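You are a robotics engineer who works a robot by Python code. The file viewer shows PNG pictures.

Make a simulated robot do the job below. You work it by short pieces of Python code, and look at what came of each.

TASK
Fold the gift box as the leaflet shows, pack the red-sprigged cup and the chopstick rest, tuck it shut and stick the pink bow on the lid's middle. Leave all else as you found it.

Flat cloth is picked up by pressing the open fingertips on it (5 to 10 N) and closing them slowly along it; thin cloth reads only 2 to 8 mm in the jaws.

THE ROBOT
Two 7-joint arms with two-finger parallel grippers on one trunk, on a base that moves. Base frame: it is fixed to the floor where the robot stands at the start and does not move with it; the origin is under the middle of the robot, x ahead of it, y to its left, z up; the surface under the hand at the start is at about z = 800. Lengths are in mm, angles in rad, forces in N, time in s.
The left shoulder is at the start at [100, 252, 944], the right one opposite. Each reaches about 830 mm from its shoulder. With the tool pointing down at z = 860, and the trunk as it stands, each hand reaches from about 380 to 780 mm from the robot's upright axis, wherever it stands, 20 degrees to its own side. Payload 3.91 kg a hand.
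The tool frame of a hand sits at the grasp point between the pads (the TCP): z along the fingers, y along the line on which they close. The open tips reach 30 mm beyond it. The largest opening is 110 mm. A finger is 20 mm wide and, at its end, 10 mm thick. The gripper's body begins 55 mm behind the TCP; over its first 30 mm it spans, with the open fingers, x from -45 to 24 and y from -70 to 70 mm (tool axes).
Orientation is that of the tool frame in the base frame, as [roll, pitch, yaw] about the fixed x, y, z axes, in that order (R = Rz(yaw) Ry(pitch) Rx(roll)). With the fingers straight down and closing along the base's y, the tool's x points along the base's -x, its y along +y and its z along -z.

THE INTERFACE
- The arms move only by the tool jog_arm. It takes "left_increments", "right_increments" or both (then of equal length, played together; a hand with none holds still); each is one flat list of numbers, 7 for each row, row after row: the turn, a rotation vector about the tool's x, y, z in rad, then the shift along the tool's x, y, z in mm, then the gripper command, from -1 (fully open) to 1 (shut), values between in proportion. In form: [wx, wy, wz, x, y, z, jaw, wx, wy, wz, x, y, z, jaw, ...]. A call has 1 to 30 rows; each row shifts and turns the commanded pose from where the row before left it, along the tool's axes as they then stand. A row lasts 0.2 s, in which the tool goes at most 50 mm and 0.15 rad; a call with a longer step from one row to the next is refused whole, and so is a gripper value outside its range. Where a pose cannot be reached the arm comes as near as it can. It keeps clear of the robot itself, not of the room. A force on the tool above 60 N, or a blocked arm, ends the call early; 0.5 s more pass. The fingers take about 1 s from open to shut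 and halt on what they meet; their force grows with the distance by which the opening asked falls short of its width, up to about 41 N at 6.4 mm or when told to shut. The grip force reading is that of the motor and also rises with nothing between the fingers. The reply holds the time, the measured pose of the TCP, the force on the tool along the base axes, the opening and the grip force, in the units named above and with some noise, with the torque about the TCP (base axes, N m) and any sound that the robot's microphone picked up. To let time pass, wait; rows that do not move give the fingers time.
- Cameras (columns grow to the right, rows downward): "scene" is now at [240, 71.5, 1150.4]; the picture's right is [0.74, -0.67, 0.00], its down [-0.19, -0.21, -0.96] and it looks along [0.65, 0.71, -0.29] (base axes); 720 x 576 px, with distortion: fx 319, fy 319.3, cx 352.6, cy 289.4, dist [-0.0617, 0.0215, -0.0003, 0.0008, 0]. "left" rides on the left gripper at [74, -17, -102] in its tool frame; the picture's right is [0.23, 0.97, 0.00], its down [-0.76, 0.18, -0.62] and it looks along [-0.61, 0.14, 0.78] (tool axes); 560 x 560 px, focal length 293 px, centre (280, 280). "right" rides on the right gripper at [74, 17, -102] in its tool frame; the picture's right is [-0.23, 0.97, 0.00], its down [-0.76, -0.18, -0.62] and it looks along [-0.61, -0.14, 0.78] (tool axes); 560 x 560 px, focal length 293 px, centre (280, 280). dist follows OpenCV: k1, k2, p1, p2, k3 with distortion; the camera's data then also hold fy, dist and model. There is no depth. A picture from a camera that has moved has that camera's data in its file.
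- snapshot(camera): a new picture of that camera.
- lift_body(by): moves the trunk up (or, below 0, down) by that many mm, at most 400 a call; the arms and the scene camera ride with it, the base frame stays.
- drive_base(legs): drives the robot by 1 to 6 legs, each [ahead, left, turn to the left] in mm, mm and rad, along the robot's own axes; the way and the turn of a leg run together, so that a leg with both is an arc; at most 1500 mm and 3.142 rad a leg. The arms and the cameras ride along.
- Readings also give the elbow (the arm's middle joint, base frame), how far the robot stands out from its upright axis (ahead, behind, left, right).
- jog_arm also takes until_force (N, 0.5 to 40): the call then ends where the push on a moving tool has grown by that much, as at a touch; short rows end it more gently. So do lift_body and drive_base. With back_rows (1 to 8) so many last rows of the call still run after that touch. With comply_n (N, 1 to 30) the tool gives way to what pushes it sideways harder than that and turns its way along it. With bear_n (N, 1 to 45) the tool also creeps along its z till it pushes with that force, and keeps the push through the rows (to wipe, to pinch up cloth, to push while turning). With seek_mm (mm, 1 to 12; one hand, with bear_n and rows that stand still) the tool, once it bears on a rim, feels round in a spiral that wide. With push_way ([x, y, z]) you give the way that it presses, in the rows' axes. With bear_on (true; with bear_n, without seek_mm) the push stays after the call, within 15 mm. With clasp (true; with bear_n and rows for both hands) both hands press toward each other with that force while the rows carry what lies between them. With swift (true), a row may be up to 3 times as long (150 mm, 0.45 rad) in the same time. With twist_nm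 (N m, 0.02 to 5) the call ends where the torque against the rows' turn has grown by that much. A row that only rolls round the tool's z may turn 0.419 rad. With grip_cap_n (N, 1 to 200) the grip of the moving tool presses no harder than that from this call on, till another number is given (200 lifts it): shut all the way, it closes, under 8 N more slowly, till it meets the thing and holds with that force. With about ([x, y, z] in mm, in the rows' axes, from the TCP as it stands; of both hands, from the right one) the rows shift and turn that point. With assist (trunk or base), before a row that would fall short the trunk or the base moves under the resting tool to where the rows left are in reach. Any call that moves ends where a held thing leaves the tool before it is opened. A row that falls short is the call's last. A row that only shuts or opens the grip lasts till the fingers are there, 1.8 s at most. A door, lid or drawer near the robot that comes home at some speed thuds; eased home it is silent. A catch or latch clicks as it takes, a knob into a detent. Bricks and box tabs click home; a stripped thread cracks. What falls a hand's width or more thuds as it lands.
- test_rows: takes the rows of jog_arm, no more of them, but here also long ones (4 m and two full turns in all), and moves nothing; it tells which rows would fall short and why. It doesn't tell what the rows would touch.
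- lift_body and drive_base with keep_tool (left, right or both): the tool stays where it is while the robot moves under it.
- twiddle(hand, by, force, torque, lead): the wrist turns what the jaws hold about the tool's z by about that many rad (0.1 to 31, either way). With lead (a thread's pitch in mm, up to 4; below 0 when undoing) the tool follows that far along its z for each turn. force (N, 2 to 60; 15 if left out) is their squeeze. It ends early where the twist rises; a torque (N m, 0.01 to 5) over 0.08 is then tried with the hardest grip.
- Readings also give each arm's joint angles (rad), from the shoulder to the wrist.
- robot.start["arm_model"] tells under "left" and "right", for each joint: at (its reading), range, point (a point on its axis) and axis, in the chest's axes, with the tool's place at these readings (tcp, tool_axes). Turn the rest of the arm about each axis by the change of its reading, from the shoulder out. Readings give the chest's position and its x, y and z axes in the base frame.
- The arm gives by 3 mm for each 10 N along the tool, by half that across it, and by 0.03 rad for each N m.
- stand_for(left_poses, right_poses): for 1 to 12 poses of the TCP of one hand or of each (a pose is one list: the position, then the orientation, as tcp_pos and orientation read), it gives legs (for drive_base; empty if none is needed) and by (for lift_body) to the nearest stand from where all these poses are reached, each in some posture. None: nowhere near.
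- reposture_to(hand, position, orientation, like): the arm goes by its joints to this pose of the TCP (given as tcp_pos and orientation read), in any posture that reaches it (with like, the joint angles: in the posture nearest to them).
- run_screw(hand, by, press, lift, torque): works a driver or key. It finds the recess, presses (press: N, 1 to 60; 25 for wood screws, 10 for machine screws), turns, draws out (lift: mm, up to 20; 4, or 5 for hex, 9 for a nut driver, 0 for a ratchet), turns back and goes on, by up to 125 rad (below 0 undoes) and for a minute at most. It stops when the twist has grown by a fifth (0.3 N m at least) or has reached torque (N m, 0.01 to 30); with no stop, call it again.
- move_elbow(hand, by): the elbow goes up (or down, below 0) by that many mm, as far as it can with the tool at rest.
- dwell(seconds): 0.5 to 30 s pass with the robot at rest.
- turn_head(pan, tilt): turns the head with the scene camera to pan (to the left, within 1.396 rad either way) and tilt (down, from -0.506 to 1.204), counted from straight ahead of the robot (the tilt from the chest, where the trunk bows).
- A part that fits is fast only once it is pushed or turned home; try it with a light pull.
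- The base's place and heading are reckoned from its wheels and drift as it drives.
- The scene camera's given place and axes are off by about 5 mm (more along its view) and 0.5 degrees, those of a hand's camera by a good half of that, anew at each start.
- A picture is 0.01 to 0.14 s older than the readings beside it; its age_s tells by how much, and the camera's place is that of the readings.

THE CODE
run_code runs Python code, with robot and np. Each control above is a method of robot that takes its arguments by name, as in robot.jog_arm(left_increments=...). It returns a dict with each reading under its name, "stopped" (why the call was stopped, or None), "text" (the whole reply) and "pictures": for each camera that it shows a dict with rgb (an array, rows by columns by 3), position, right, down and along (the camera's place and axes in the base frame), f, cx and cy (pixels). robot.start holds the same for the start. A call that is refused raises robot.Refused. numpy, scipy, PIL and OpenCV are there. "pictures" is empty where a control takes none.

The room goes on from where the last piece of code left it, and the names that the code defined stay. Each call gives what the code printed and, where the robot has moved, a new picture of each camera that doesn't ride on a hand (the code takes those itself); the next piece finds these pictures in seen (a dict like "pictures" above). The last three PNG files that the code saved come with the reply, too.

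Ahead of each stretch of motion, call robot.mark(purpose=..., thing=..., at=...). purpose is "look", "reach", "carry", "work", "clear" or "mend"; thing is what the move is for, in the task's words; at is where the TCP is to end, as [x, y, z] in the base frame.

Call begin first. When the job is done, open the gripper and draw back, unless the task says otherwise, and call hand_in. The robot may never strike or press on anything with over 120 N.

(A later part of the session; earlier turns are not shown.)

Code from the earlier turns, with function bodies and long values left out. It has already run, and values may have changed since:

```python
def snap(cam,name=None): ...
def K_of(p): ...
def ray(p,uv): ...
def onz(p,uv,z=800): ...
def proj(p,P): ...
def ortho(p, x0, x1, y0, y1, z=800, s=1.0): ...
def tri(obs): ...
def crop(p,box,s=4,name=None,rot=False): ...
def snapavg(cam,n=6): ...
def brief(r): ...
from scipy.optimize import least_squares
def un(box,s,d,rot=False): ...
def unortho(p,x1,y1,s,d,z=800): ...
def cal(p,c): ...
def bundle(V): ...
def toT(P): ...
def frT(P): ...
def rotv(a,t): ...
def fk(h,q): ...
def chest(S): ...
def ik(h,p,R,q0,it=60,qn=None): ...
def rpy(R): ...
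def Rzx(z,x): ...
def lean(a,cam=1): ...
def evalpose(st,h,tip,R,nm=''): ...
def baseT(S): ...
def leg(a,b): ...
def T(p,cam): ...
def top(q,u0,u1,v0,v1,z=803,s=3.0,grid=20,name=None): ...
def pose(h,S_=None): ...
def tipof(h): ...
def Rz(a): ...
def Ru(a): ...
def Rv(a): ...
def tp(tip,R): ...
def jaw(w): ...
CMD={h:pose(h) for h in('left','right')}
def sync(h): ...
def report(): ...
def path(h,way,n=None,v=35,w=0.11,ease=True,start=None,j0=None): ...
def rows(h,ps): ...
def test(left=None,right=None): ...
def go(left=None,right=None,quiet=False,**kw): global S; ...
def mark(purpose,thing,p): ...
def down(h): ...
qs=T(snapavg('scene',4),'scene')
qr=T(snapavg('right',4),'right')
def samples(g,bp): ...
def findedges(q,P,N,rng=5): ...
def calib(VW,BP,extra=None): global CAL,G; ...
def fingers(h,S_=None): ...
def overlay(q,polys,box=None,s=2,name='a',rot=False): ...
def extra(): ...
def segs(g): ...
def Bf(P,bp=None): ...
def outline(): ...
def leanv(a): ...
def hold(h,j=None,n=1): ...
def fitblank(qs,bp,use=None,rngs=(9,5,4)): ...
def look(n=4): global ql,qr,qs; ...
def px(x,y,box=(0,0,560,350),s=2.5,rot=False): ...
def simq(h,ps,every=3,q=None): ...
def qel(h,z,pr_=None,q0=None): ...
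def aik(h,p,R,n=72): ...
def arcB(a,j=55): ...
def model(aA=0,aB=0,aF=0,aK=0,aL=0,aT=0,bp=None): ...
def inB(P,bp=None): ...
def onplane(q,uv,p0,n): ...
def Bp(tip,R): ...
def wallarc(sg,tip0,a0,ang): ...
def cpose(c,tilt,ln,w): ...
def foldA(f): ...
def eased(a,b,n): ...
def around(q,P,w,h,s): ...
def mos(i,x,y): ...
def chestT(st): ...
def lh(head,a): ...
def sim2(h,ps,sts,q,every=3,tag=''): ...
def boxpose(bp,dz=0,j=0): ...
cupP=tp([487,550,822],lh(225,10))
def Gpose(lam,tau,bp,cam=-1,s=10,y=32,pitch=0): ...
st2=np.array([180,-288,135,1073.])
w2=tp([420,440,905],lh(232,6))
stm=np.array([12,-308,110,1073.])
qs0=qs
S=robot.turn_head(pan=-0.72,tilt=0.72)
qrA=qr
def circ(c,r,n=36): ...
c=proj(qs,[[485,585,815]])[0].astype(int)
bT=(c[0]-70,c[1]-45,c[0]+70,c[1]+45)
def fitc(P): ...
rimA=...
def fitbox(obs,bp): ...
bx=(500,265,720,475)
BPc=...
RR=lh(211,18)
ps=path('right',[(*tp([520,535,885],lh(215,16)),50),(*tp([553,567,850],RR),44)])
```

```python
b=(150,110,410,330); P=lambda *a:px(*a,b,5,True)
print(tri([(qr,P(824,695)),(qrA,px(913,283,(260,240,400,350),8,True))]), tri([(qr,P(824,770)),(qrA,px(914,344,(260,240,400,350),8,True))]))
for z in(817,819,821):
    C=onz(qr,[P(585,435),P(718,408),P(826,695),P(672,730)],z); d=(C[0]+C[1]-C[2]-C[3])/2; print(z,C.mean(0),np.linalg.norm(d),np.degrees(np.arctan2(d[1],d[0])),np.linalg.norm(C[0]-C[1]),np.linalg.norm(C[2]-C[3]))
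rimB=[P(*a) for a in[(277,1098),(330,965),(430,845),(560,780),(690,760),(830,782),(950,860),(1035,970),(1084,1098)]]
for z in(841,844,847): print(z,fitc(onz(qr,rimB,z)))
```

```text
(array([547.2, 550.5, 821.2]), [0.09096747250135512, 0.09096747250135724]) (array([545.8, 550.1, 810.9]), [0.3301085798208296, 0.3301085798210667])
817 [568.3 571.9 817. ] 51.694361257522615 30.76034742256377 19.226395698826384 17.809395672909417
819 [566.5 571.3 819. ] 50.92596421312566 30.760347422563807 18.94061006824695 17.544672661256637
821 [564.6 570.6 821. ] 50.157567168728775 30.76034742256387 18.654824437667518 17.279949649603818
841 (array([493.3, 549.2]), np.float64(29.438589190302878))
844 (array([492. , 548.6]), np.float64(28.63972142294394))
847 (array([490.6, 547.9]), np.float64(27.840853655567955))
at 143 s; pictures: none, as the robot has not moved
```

```python
ps=path('right',[(*tp([563,568.3,814.5],RR),34)],n=4)
if test(right=ps): go(right=ps)
look(2); overlay(qr,fingers('right'),(150,110,410,330),4,'a',True)
```

```text
test: every row is in reach
t 144.5 stopped None ["right joints allow a turn about the tool's z of: [4.887, -0.873]"]
l tip [-356.2  -90.5  960.1] err [0.2 0.1 0.1] [0. 0. 0.] F [0.9 0.5 0.5] M [0.03, 0.02, 0.0] open 31.3 0.1 elb [-333. -592. 1072.] q [2.49, 1.46, -1.96, 2.2, -1.25, 0.43, 1.32]
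r tip [563.8 569.8 814.7] err [0.9 1.4 0.3] [0.  0.2 0.2] F [-0.6  0.6 -0.6] M [0.01, 0.04, -0.02] open 35.8 0.0 elb [ 483.  229. 1060.] q [2.23, 1.42, -1.91, 0.69, -1.66, 1.28, -2.03]
at 145 s; pictures: scene, a.png
```

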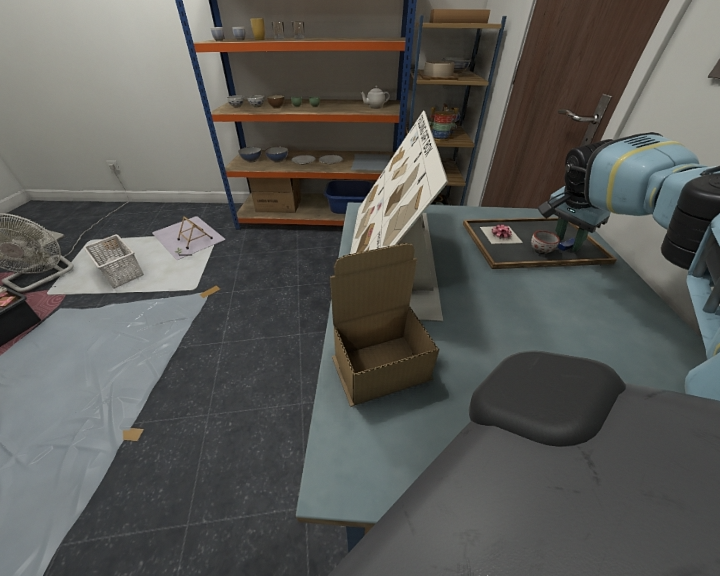

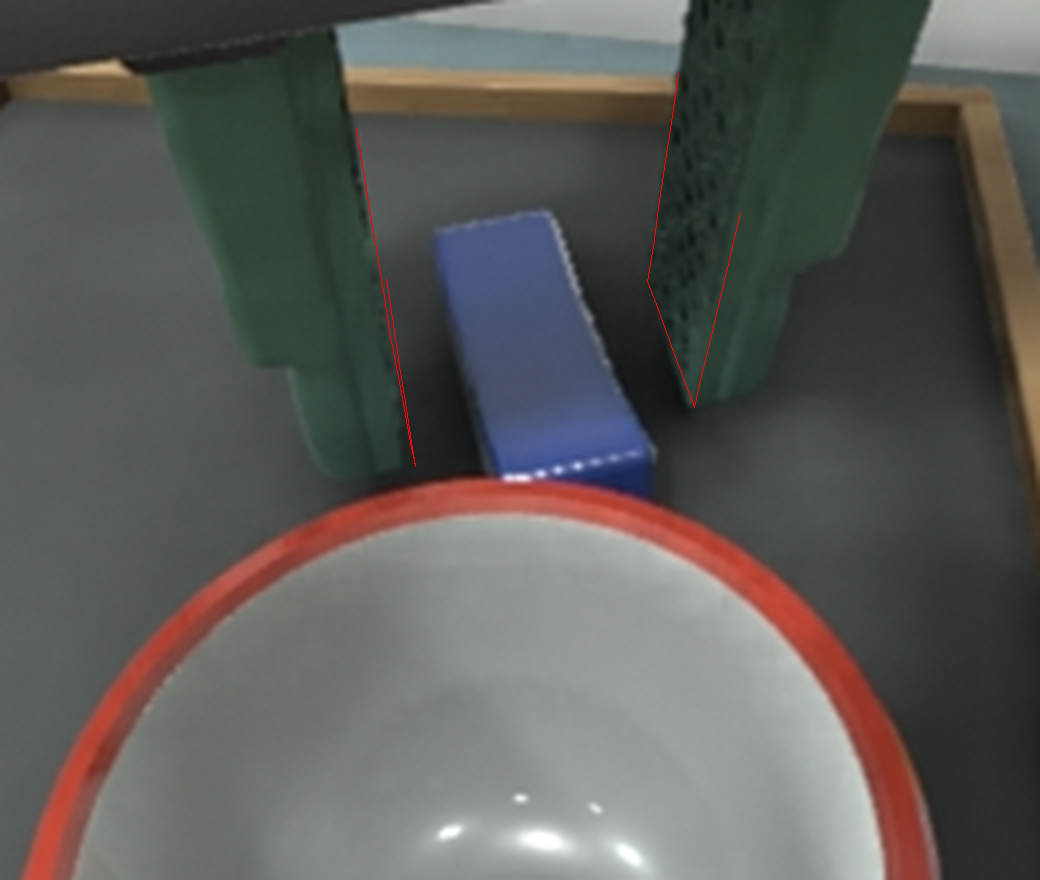

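```python
g=tp([563,568.3,811.3],RR)
go(right=[(*g,28),(*g,5),(*g,5),(*g,5)],grip_cap_n=14)
RI=lh(BPc[2]+180,18)
pc=path('right',[(*tp([561,566,878],RR),5),(*tp([470,470,902],lh(222,14)),5),(*tp([350,325,902],lh(248,8)),5),(*tp([280,265,902],lh(265,6)),5),(*tp(Bf([-5,-100,902]),lh(283,8)),5),(*tp(Bf([-8,28,900]),RI),5)],v=30)
print(len(pc)); simq('right',pc,2); test(right=pc)
```

```text
t 146.6 stopped None ['left_mean force: [-0.05, 0.01, -0.2]', 'right_mean force: [0.23, -0.06, 0.71]', "right joints allow a turn about the tool's z of: [4.887, -0.873]"]
l tip [-356.2  -90.6  960.1] err [0.2 0.  0.1] [0. 0. 0.] F [ 0.2  0.2 -0.4] M [-0.0, 0.03, 0.03] open 31.3 0.0 elb [-333. -592. 1072.] q [2.49, 1.46, -1.96, 2.2, -1.24, 0.43, 1.32]
r tip [564.  570.3 811.8] err [1.1 2.  0.6] [0.  0.2 0.2] F [-0.1  0.  -0.1] M [-0.01, -0.02, 0.02] open 17.3 10.3 elb [ 483.  229. 1060.] q [2.22, 1.42, -1.91, 0.69, -1.65, 1.27, -2.03]
23
0 [2.3, 1.45, -1.89, 0.74, -1.73, 1.34, -2.01] 0.0 E [ 491.  225. 1065.] W [ 504.  533. 1042.]
2 [2.42, 1.46, -1.83, 0.76, -1.85, 1.47, -2.03] 0.0 E [ 495.  223. 1074.] W [ 503.  531. 1086.]
4 [2.5, 1.62, -1.79, 1.13, -1.92, 1.6, -1.92] 0.0 E [ 533.  193. 1062.] W [ 475.  494. 1098.]
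6 [2.54, 1.72, -1.75, 1.43, -1.91, 1.72, -1.83] 0.0 E [ 555.  169. 1050.] W [ 442.  449. 1111.]
8 [2.55, 1.81, -1.73, 1.72, -1.85, 1.8, -1.79] 0.0 E [ 572.  148. 1039.] W [ 406.  397. 1117.]
10 [2.57, 1.87, -1.72, 1.98, -1.76, 1.84, -1.76] 0.0 E [ 581.  134. 1030.] W [ 368.  340. 1119.]
12 [2.58, 1.86, -1.73, 2.2, -1.65, 1.85, -1.72] 0.0 E [ 580.  135. 1030.] W [ 327.  286. 1120.]
14 [2.59, 1.77, -1.76, 2.36, -1.55, 1.81, -1.7] 0.0 E [ 564.  158. 1042.] W [ 277.  242. 1121.]
16 [2.58, 1.59, -1.79, 2.42, -1.54, 1.71, -1.7] 0.0 E [ 527.  197. 1067.] W [ 224.  214. 1120.]
18 [2.56, 1.41, -1.81, 2.46, -1.57, 1.63, -1.6] 0.0 E [ 483.  229. 1091.] W [ 179.  181. 1117.]
20 [2.54, 1.24, -1.81, 2.48, -1.63, 1.58, -1.46] 0.0 E [ 433.  253. 1111.] W [ 142.  150. 1113.]
22 [2.52, 1.07, -1.81, 2.48, -1.68, 1.56, -1.35] 0.0 E [ 381.  266. 1127.] W [ 109.  122. 1109.]
test: every row is in reach
at 147 s; pictures: scene
```

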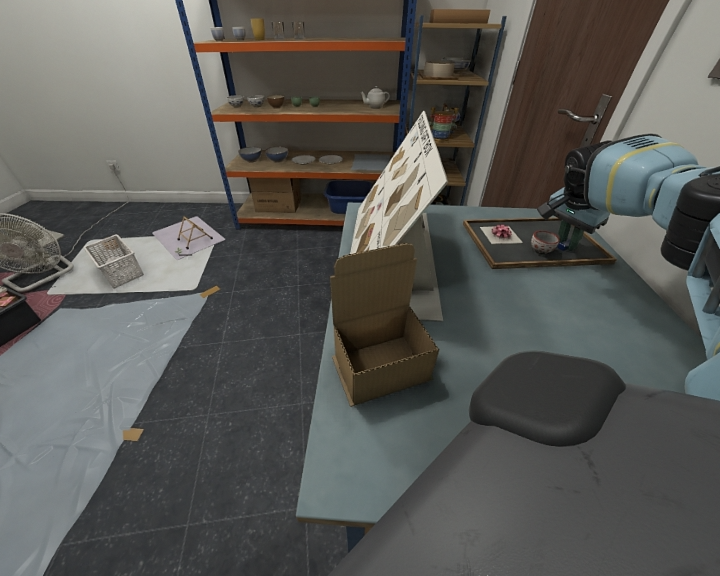

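```python
mark('carry','chopstick rest',tp(Bf([4,31,808.5]),RI)[0]); go(right=pc)
look(); overlay(qr,list(model(90,90,90,90,0).values())+fingers('right'),(0,0,560,350),2.5,'a',True)
```

```text
t 151.7 stopped None ["right joints allow a turn about the tool's z of: [4.363, -1.571]"]
l tip [-356.3  -90.5  959.9] err [ 0.2  0.2 -0.1] [0. 0. 0.] F [ 0.3 -0.1  0.6] M [-0.02, -0.04, 0.01] open 31.3 0.0 elb [-334. -590. 1079.] q [2.55, 1.46, -2.04, 2.2, -1.24, 0.42, 1.31]
r tip [ 83.3 186.1 900. ] err [-0.3  1.1 -0. ] [ 0.  -0.   0.1] F [-0.2  0.6 -0.9] M [-0.04, 0.0, 0.0] open 17.3 11.5 elb [ 380.  268. 1113.] q [2.42, 1.08, -1.7, 2.47, -1.7, 1.6, -1.37]
at 152 s; pictures: scene, a.png
```

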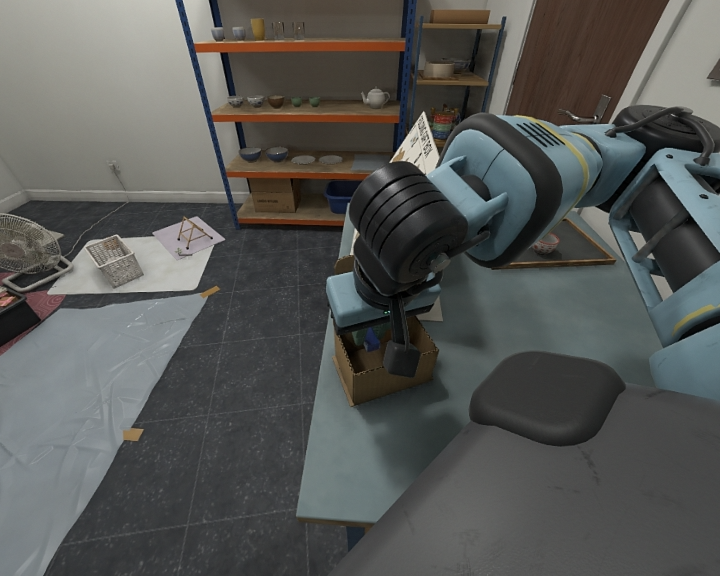

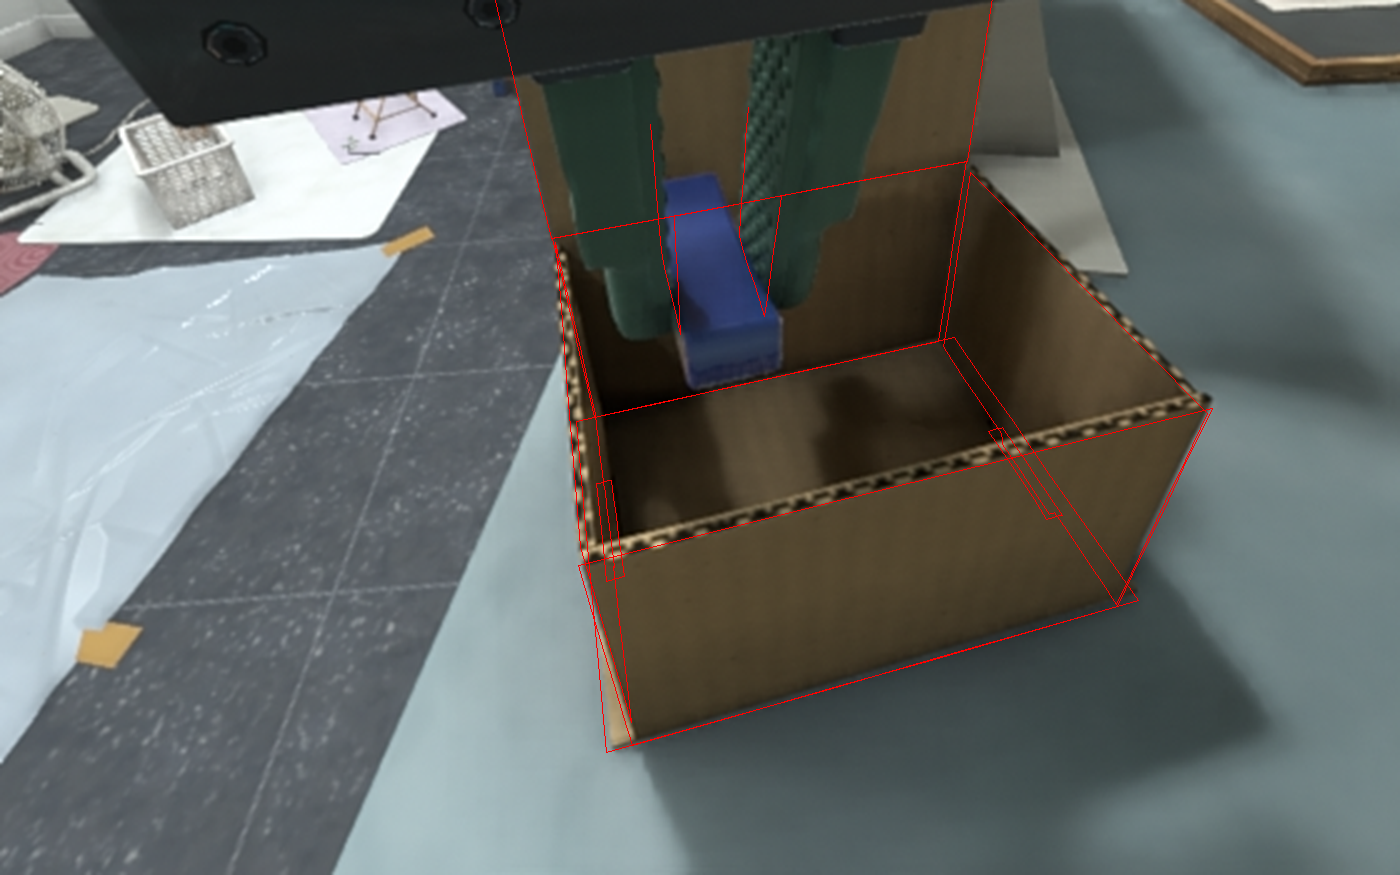

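```python
BPc[:2]=Bf([1.0,0,0])[:2]
ps=path('right',[(*tp(Bf([2,25,860]),RI),5),(*tp(Bf([4,25,814]),RI),5)],n=6); simq('right',ps,6)
if test(right=ps):
    go(right=ps)
    go(right=path('right',[(*tp(Bf([4,25,806]),RI),5)],n=5,ease=False),until_force=2.5)
    print(inB(tipof('right')))
look(2); overlay(qr,list(model(90,90,90,90,0).values()),(0,0,560,350),2.5,'a',True)
```

```text
0 [2.4, 1.08, -1.72, 2.47, -1.73, 1.59, -1.36] 0.0 E [ 381.  269. 1108.] W [ 109.  125. 1099.]
5 [2.23, 1.08, -1.85, 2.44, -1.99, 1.48, -1.35] 0.0 E [ 378.  272. 1075.] W [ 107.  135. 1023.]
test: every row is in reach
t 153.4 stopped None ["right joints allow a turn about the tool's z of: [4.363, -1.745]"]
l tip [-356.1  -90.6  960.2] err [0.3 0.  0.2] [0. 0. 0.] F [-0.   0.3 -0.4] M [0.02, -0.01, -0.03] open 31.3 0.0 elb [-329. -591. 1077.] q [2.56, 1.46, -2.03, 2.2, -1.24, 0.42, 1.31]
r tip [ 81.9 200.6 813.1] err [ 0.3  2.4 -0.9] [ 0.  -0.   0.1] F [-0.2 -0.  -0.9] M [0.01, -0.04, -0.02] open 17.3 10.9 elb [ 380.  273. 1075.] q [2.26, 1.09, -1.86, 2.44, -1.99, 1.47, -1.35]
t 155.1 stopped stopped in row 5 (right hand): the force on the tool changed by as much as was asked; the commanded pose now lies on the row's line, as far along as the tool got ["right joints allow a turn about the tool's z of: [4.363, -1.745]", "stopped in row 5 (right hand): the force on the tool changed by as much as was asked; the commanded pose now lies on the row's line, as far along as the tool got"]
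l tip [-356.1  -90.6  960.1] err [0.3 0.  0.1] [0. 0. 0.] F [ 0.7 -0.9  0.5] M [-0.0, -0.01, 0.02] open 31.3 0.1 elb [-329. -591. 1077.] q [2.56, 1.46, -2.03, 2.2, -1.24, 0.42, 1.31]
r tip [ 82.1 200.1 807.3] err [0.6 1.9 1.3] [ 0.  -0.   0.2] F [-0.1 -0.1  0.3] M [0.02, 0.02, 0.04] open 17.3 11.2 elb [ 380.  272. 1071.] q [2.24, 1.09, -1.87, 2.44, -2.01, 1.46, -1.35]
[  5.5  23.7 807.3]
at 155 s; pictures: scene, a.png
```

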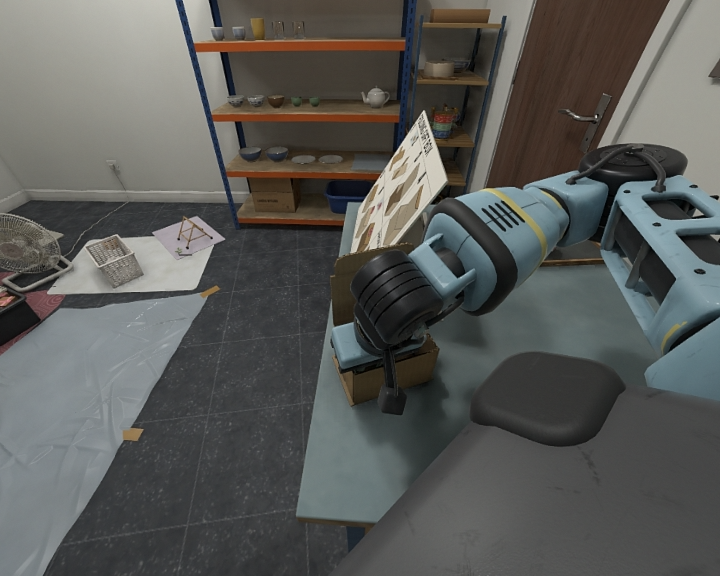

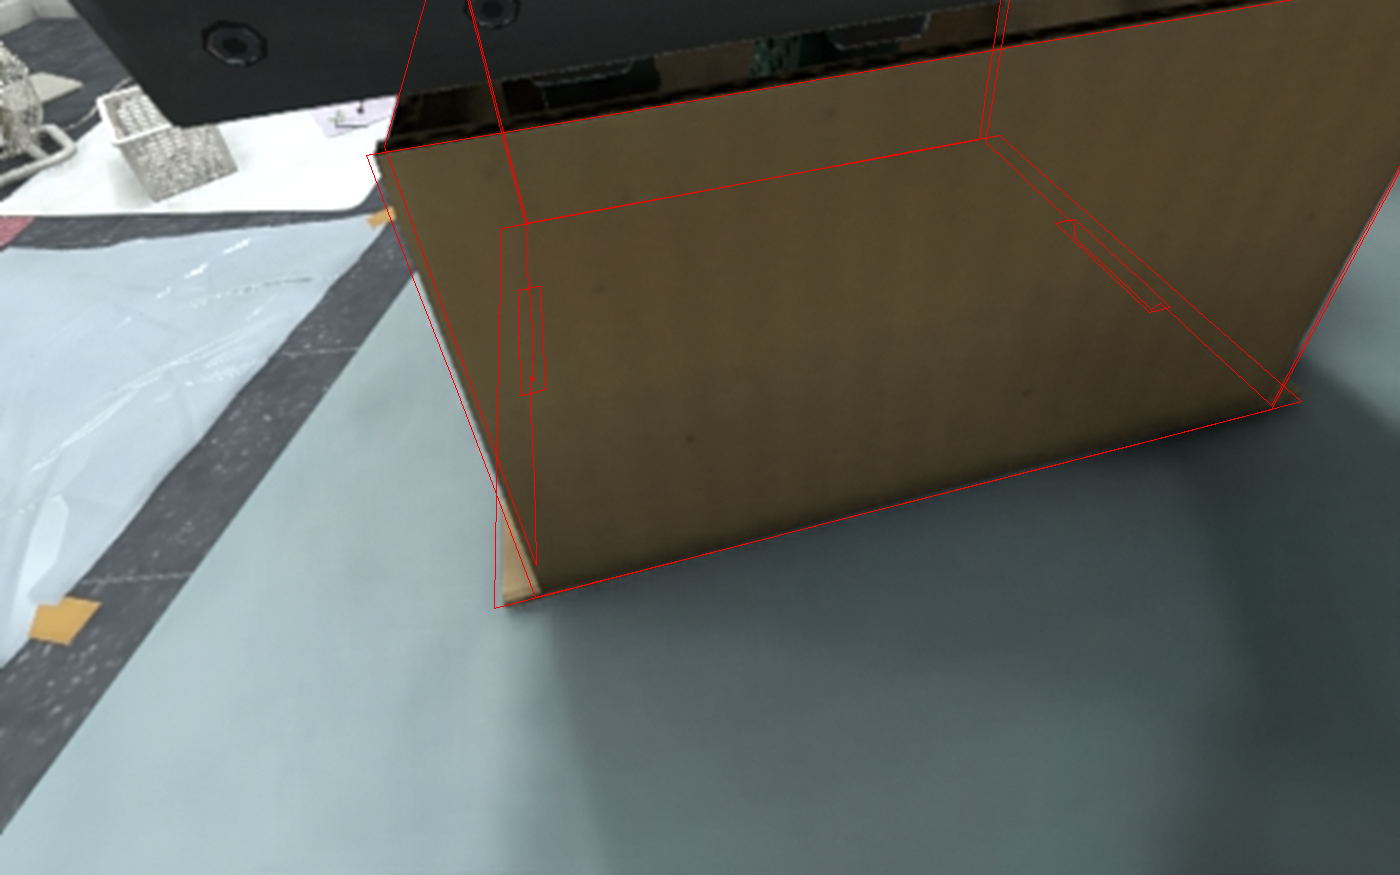

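```python
CMD['right']=tp(Bf([4,25,807.4]),RI)
g=tp(Bf([4,27.3,807.8]),RI)
ps=[(*g,5),(*g,23),(*g,23)]+path('right',[(*tp(Bf([3,26,830]),RI),23),(*tp(Bf([-6,15,900]),RI),23)],start=g,j0=23,n=5)
mark('clear','chopstick rest',ps[-1][0]); go(right=ps)
look(); overlay(qr,list(model(90,90,90,90,0).values()),(0,0,560,350),2.5,'a',True)
RC=lh(228,6)
pcu=path('right',[(*tp(Bf([-5,-100,902]),lh(283,8)),50),(*tp([280,265,902],lh(265,6)),70),(*tp([350,325,902],lh(248,6)),80),(*tp([480,535,880],RC),80),(*tp([490,547,860],RC),80)],v=32)
print(len(pcu)); simq('right',pcu,4); test(right=pcu)
```

```text
t 157.3 stopped None ["right joints allow a turn about the tool's z of: [4.363, -1.571]"]
l tip [-356.2  -90.7  960.2] err [ 0.2 -0.1  0.1] [ 0.1 -0.   0. ] F [0.1 0.4 0.4] M [0.02, 0.02, -0.02] open 31.3 0.1 elb [-329. -591. 1077.] q [2.56, 1.46, -2.03, 2.2, -1.24, 0.42, 1.31]
r tip [ 95.1 192.4 900.2] err [ 0.5 -0.3  0.2] [ 0.  -0.   0.1] F [-1.4  1.3 -0.4] M [0.01, 0.01, 0.02] open 23.4 0.1 elb [ 399.  266. 1109.] q [2.45, 1.13, -1.72, 2.49, -1.69, 1.6, -1.41]
18
0 [2.46, 1.22, -1.72, 2.48, -1.66, 1.61, -1.46] 0.0 E [ 424.  256. 1104.] W [ 137.  144. 1112.]
4 [2.5, 1.58, -1.71, 2.41, -1.53, 1.71, -1.71] 0.0 E [ 525.  199. 1068.] W [ 221.  213. 1120.]
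8 [2.51, 1.86, -1.67, 2.16, -1.62, 1.83, -1.73] 0.0 E [ 581.  133. 1035.] W [ 333.  295. 1121.]
12 [2.48, 1.75, -1.71, 1.58, -1.73, 1.73, -1.96] 0.0 E [ 561.  162. 1049.] W [ 412.  426. 1108.]
16 [2.43, 1.51, -1.78, 0.96, -1.69, 1.6, -2.19] 0.0 E [ 506.  214. 1071.] W [ 466.  519. 1096.]
17 [2.38, 1.47, -1.81, 0.85, -1.64, 1.53, -2.25] 0.0 E [ 495.  222. 1071.] W [ 475.  530. 1079.]
test: every row is in reach
at 157 s; pictures: scene, a.png
```

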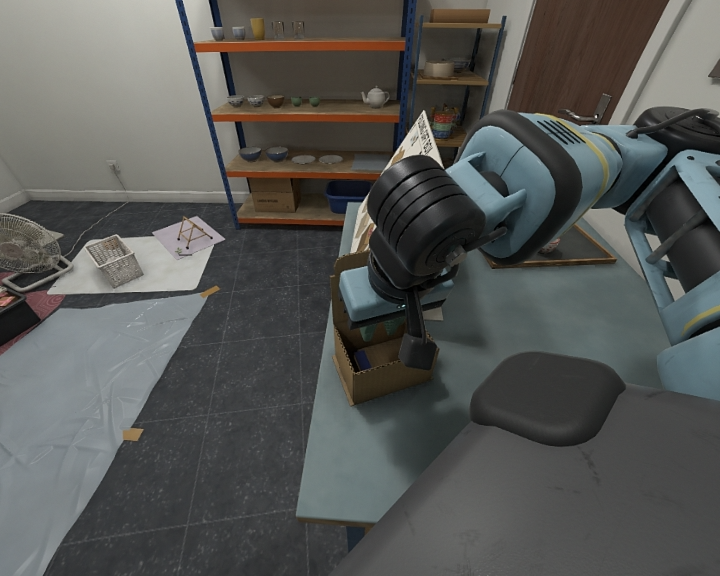

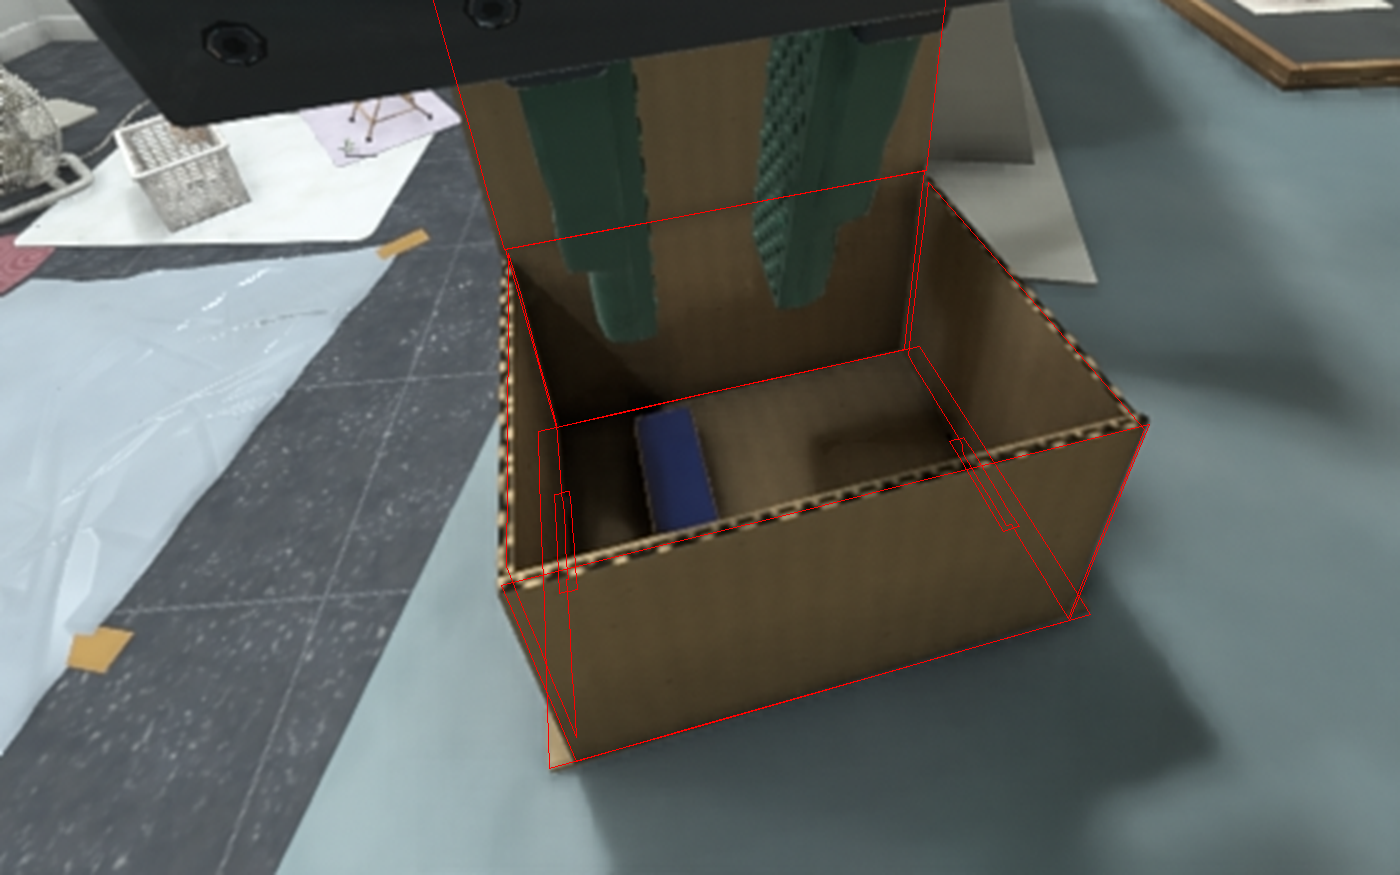

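```python
print(inB(onz(qr,[px(688,408),px(718,517),px(636,420),px(652,533)],817)))
RC=lh(228,10)
pcu=path('right',[(*tp(Bf([-5,-100,902]),lh(283,8)),50),(*tp([280,265,902],lh(265,6)),70),(*tp([350,325,902],lh(248,7)),80),(*tp([478,533,882],RC),80),(*tp([488,544.5,858],RC),80)],v=32)
mark('reach','red-sprigged cup',tp([493,550,825],RC)[0]); go(right=pcu)
look(); qrC=qr; overlay(qr,[circ([492,549.5,844],28.8)]+fingers('right'),(100,110,560,340),3,'a',True)
```

```text
[[  8.6  16.4 817. ]
 [ 51.6  16.8 817. ]
 [  8.5   0.8 817. ]
 [ 52.4  -6.4 817. ]]
t 161.3 stopped None ["right joints allow a turn about the tool's z of: [5.061, -0.698]"]
l tip [-356.1  -90.4  960.2] err [0.3 0.2 0.2] [-0.  -0.1 -0.1] F [ 0.8  0.1 -0.4] M [0.02, -0.01, 0.01] open 31.3 0.1 elb [-329. -591. 1074.] q [2.55, 1.46, -2.04, 2.2, -1.24, 0.42, 1.31]
r tip [488.5 546.5 857. ] err [ 0.5  2.  -0.9] [-0.1 -0.   0.1] F [0.2 0.2 0.1] M [-0.02, 0.01, 0.0] open 78.1 0.1 elb [ 507.  214. 1066.] q [2.29, 1.52, -1.71, 0.99, -1.72, 1.49, -2.16]
at 161 s; pictures: scene, a.png
```

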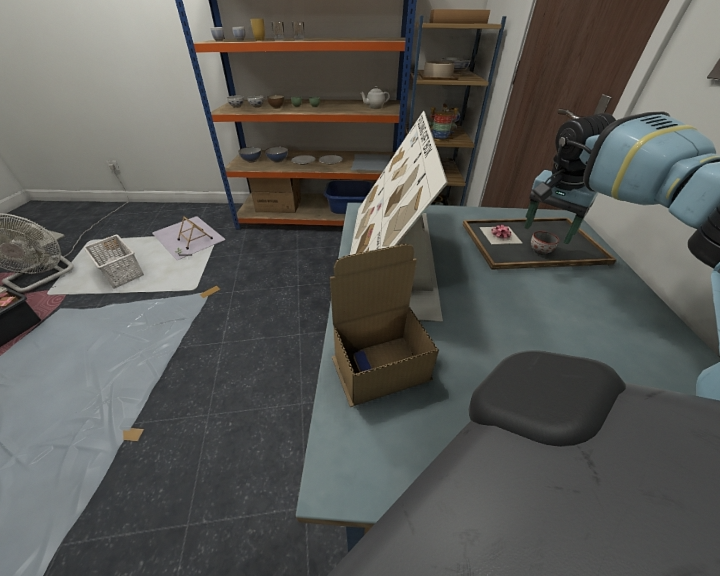

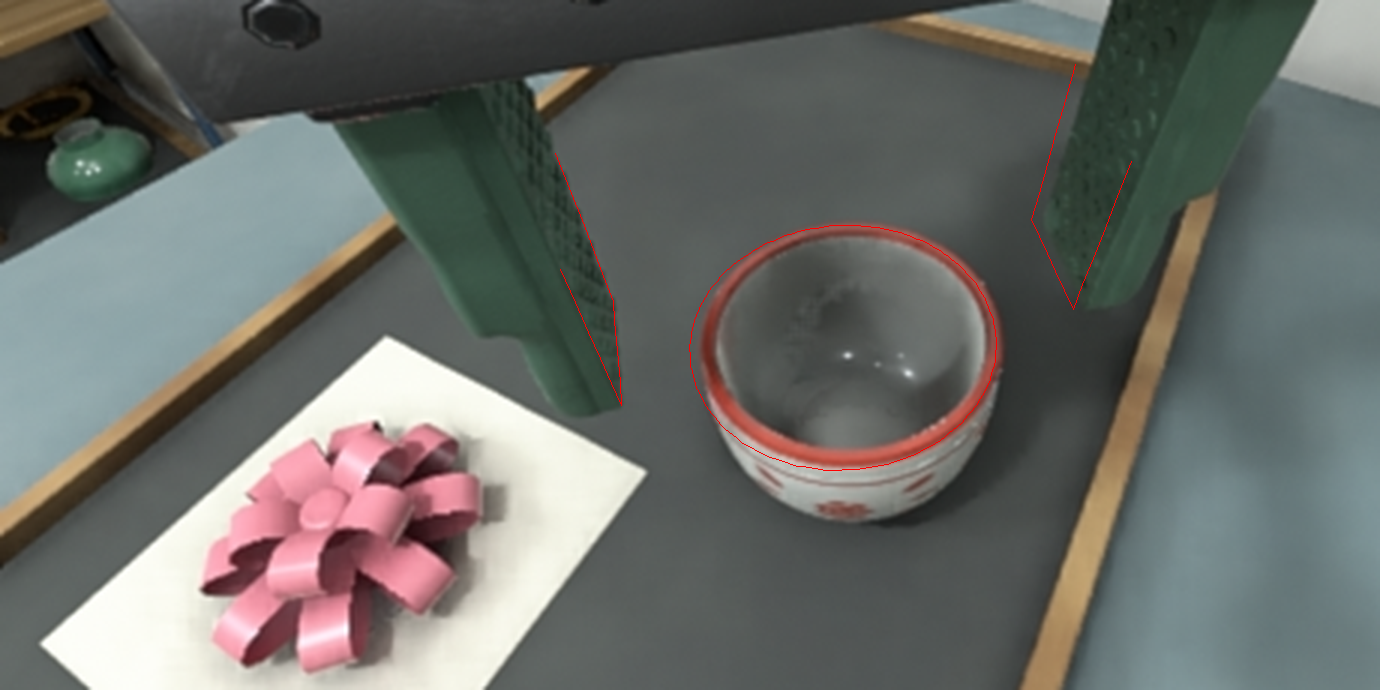

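```python
g=tp([493.6,548.4,826],RC)
go(right=path('right',[(*g,72)],n=4))
look(); qrD=qr
go(right=[(*g,60),(*g,45),(*g,45),(*g,45)],grip_cap_n=14)
look(2); overlay(qr,fingers('right'),(100,60,560,340),3,'a',True)
RI=lh(BPc[2]+180,10)
pc=path('right',[(*tp([491,545,880],RC),45),(*tp([440,460,915],lh(232,10)),45),(*tp([350,325,918],lh(248,10)),45),(*tp([285,262,918],lh(265,9)),45),(*tp(Bf([-5,-105,918]),lh(283,9)),45),(*tp(Bf([-3,-9,912]),RI),45)],v=27)
print(len(pc)); simq('right',pc,4); test(right=pc+[(*tp(Bf([0,-9,821]),RI),45)])
```

```text
t 162.5 stopped None ["right joints allow a turn about the tool's z of: [5.061, -0.698]"]
l tip [-356.1  -90.4  960.1] err [0.3 0.2 0.1] [-0.  -0.1 -0.1] F [-0.3 -0.   0. ] M [0.02, -0.01, -0.01] open 31.3 0.2 elb [-329. -591. 1074.] q [2.55, 1.46, -2.04, 2.2, -1.24, 0.42, 1.31]
r tip [494.  550.3 826.3] err [0.4 1.9 0.3] [-0.  -0.1  0.1] F [-1.2  0.2 -0.2] M [-0.0, -0.04, 0.01] open 72.4 0.0 elb [ 505.  216. 1064.] q [2.21, 1.5, -1.74, 0.94, -1.66, 1.4, -2.18]
t 164.4 stopped None ['left_mean force: [0.09, -0.03, 0.14]', 'right_mean force: [-0.02, 0.11, 0.09]', "right joints allow a turn about the tool's z of: [5.061, -0.698]"]
l tip [-356.1  -90.5  960.1] err [0.2 0.1 0.1] [-0.  -0.1 -0.1] F [-0.4 -0.3  1. ] M [-0.01, -0.04, 0.04] open 31.3 0.0 elb [-329. -591. 1074.] q [2.55, 1.46, -2.04, 2.2, -1.24, 0.42, 1.31]
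r tip [494.1 550.2 826.2] err [0.5 1.8 0.2] [-0.  -0.1  0.1] F [-0.4 -0.5  0. ] M [0.0, 0.0, 0.0] open 54.9 11.8 elb [ 505.  216. 1064.] q [2.21, 1.5, -1.74, 0.94, -1.66, 1.4, -2.18]
22
0 [2.25, 1.51, -1.72, 0.96, -1.69, 1.46, -2.17] 0.0 E [ 507.  213. 1066.] W [ 467.  519. 1061.]
4 [2.37, 1.64, -1.63, 1.29, -1.79, 1.66, -2.04] 0.0 E [ 539.  186. 1064.] W [ 441.  474. 1114.]
8 [2.41, 1.8, -1.58, 1.83, -1.74, 1.8, -1.84] 0.0 E [ 575.  145. 1051.] W [ 383.  373. 1133.]
12 [2.44, 1.83, -1.57, 2.28, -1.61, 1.83, -1.7] 0.0 E [ 580.  137. 1047.] W [ 311.  261. 1135.]
16 [2.44, 1.57, -1.59, 2.42, -1.52, 1.74, -1.71] 0.0 E [ 524.  199. 1072.] W [ 222.  207. 1135.]
20 [2.41, 1.28, -1.62, 2.4, -1.53, 1.66, -1.6] 0.0 E [ 444.  248. 1096.] W [ 146.  176. 1130.]
21 [2.4, 1.22, -1.62, 2.39, -1.53, 1.64, -1.58] 0.0 E [ 425.  256. 1100.] W [ 130.  169. 1129.]
test: every row is in reach
at 164 s; pictures: scene, a.png
```

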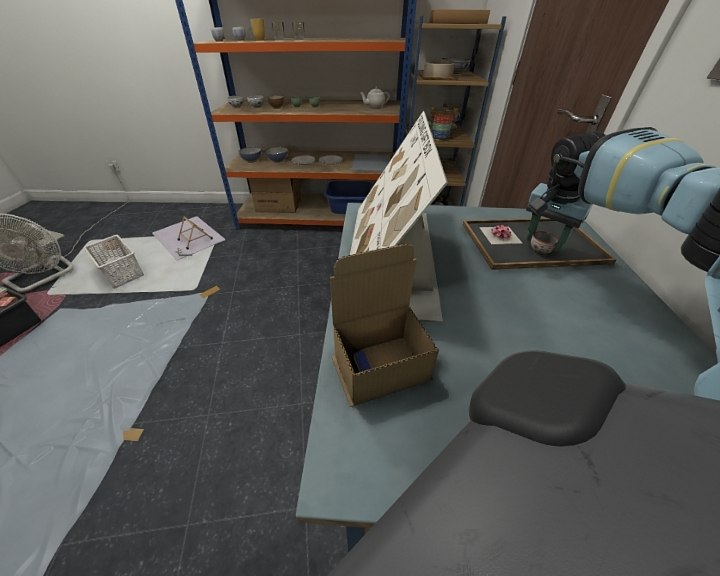

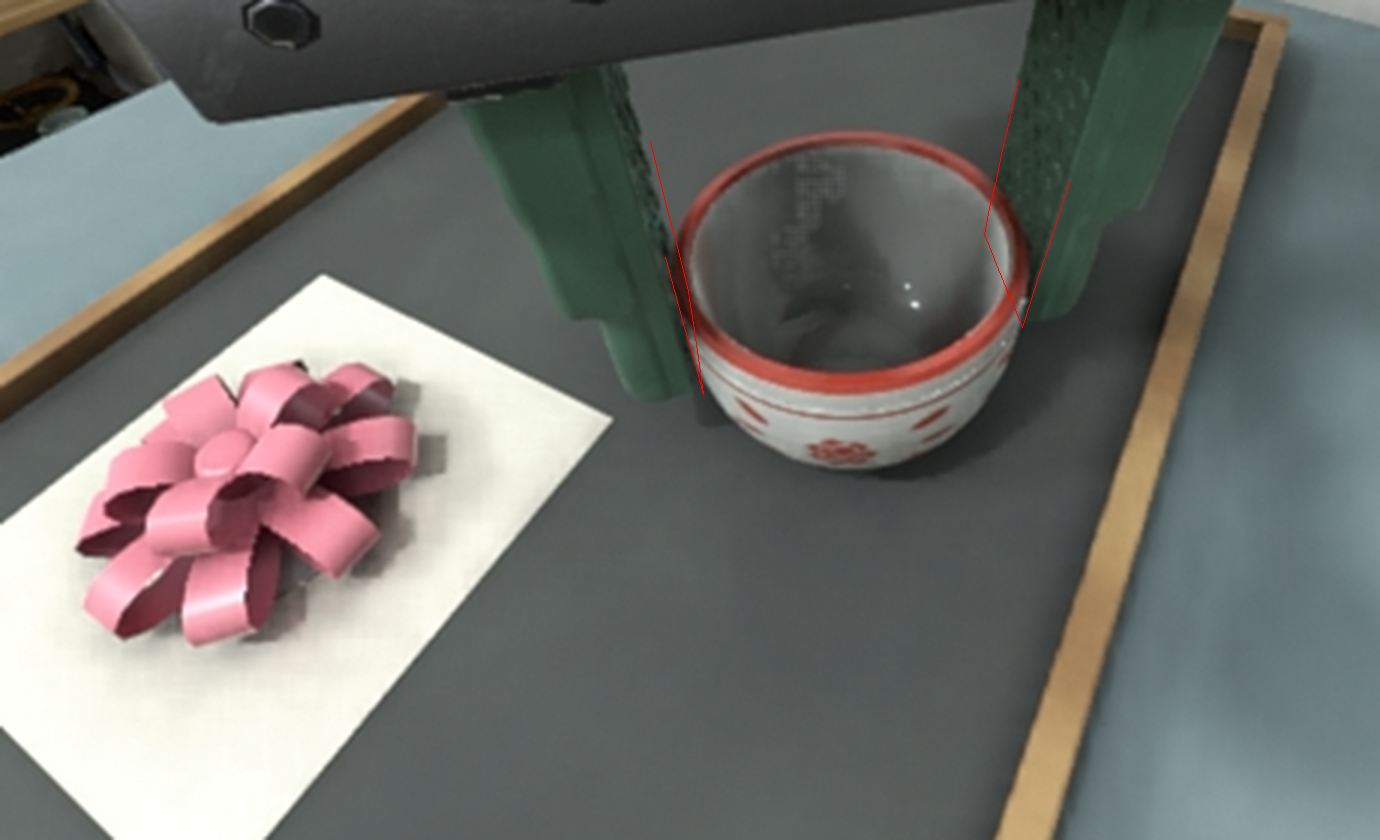

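```python
mark('carry','red-sprigged cup',tp(Bf([0,-9,821]),RI)[0]); go(right=pc)
look(); overlay(qr,list(model(90,90,90,90,0).values()),(0,0,560,350),2.5,'a',True); print(inB(tipof('right')))
```

```text
t 169.3 stopped None ["right joints allow a turn about the tool's z of: [4.538, -1.396]"]
l tip [-356.1  -90.5  960.1] err [0.2 0.1 0.1] [-0.  -0.1 -0.1] F [-0.5  0.7 -0.2] M [0.0, -0.02, 0.02] open 31.3 0.1 elb [-331. -592. 1079.] q [2.6, 1.46, -2.09, 2.2, -1.23, 0.41, 1.31]
r tip [118.  203.7 911.1] err [ 2.2 -0.5 -0.8] [-0.2 -0.3 -0.1] F [ 0.6  0.2 -1.3] M [-0.03, -0.03, 0.03] open 54.9 11.8 elb [ 426.  255. 1099.] q [2.42, 1.22, -1.63, 2.39, -1.52, 1.64, -1.58]
[ -4.4 -10.9 911.1]
at 169 s; pictures: scene, a.png
```

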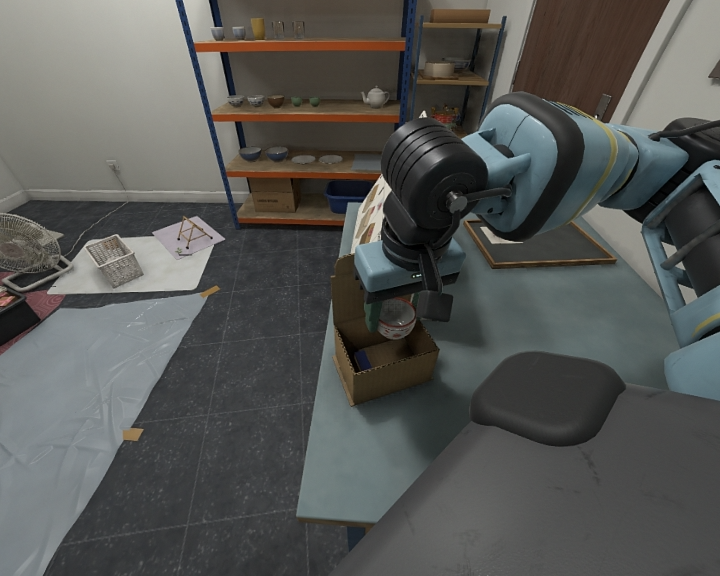

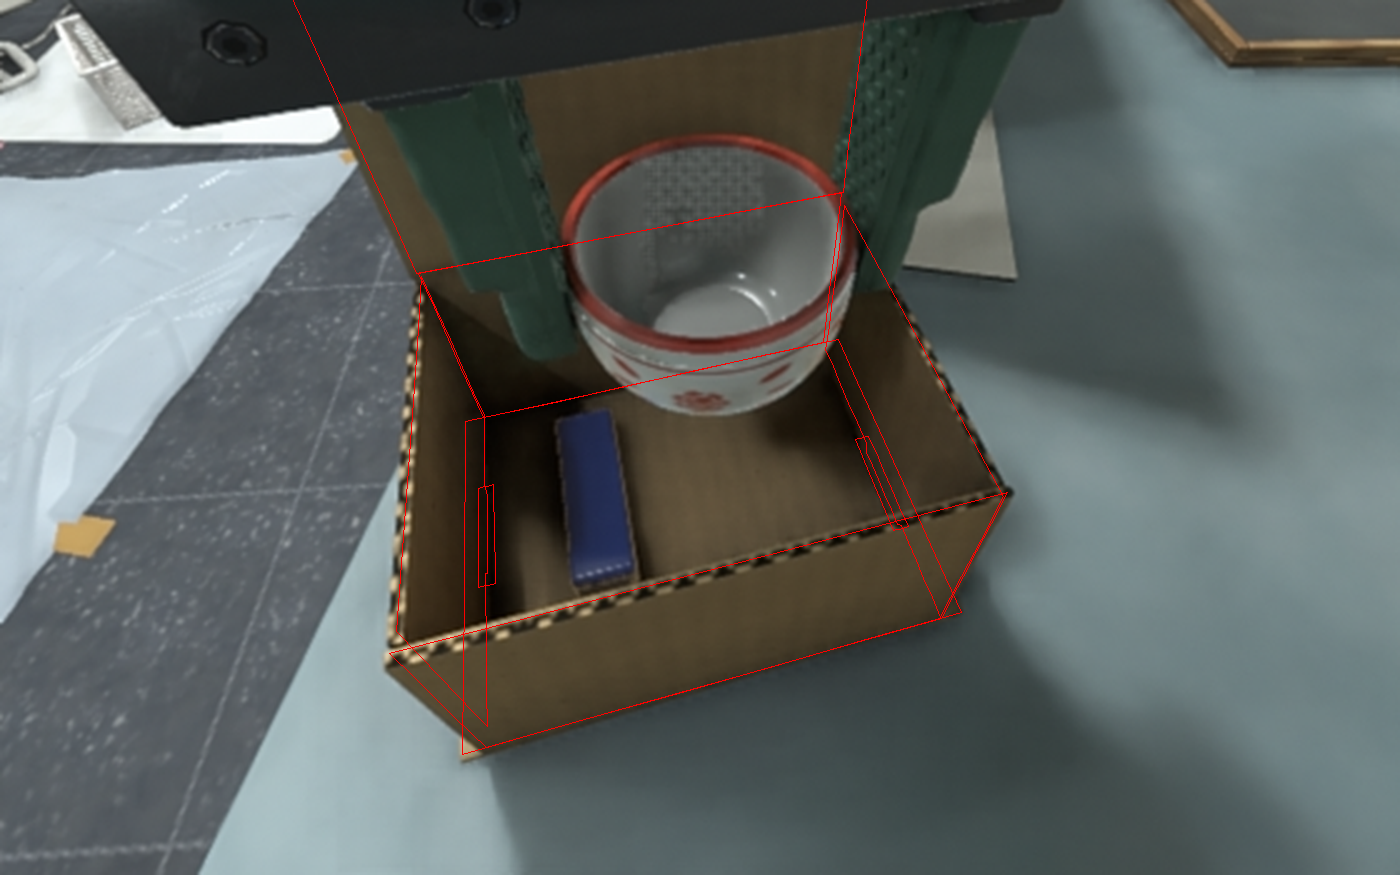

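```python
print(inB(onz(qr,[px(608,411,rot=True),px(634,567,rot=True),px(557,420,rot=True),px(570,578,rot=True)],817)))
ps=path('right',[(*tp(Bf([2,-8,870]),RI),45),(*tp(Bf([3,-8,828]),RI),45)],n=6)
go(right=ps); print(inB(tipof('right')))
go(right=path('right',[(*tp(Bf([3,-8,819]),RI),45)],n=6,ease=False),until_force=2.5)
print(inB(tipof('right')))
look(2); overlay(qr,list(model(90,90,90,90,0).values()),(0,0,560,350),2.5,'a',True)
```

```text
[[ 29.9  18.9 817. ]
 [-19.1  18.2 817. ]
 [ 30.8  35.4 817. ]
 [-17.8  35.8 817. ]]
t 171.0 stopped None ["right joints allow a turn about the tool's z of: [4.538, -1.396]"]
l tip [-356.   -90.6  960.2] err [0.3 0.  0.2] [-0.  -0.1 -0.1] F [0.5 0.4 0.4] M [0.01, 0.01, -0.02] open 31.3 0.1 elb [-332. -591. 1083.] q [2.6, 1.45, -2.09, 2.2, -1.23, 0.41, 1.3]
r tip [113.2 210.  828.3] err [0.7 0.6 0.4] [-0.2  0.   0. ] F [-0.1 -0.1 -0.1] M [0.0, 0.0, -0.03] open 54.9 11.5 elb [ 423.  260. 1072.] q [2.24, 1.22, -1.76, 2.39, -1.78, 1.48, -1.56]
[  3.2  -8.8 828.3]
t 172.8 stopped stopped in row 6 (right hand): the force on the tool changed by as much as was asked; the commanded pose now lies on the row's line, as far along as the tool got ["right joints allow a turn about the tool's z of: [4.538, -1.396]", "stopped in row 6 (right hand): the force on the tool changed by as much as was asked; the commanded pose now lies on the row's line, as far along as the tool got"]
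l tip [-356.1  -90.6  960.1] err [0.3 0.  0.1] [-0.1  0.  -0.1] F [-0.1  0.4 -1.1] M [-0.01, 0.0, -0.02] open 31.3 0.1 elb [-332. -591. 1083.] q [2.6, 1.45, -2.09, 2.2, -1.23, 0.41, 1.3]
r tip [114.2 209.2 821.8] err [ 1.7 -0.2  2.9] [-0.2  0.   0. ] F [ 0.8 -0.8 -0.3] M [0.01, -0.01, -0.02] open 54.9 11.8 elb [ 426.  260. 1070.] q [2.22, 1.23, -1.76, 2.39, -1.8, 1.47, -1.56]
[  2.1  -9.4 821.8]
at 173 s; pictures: scene, a.png
```

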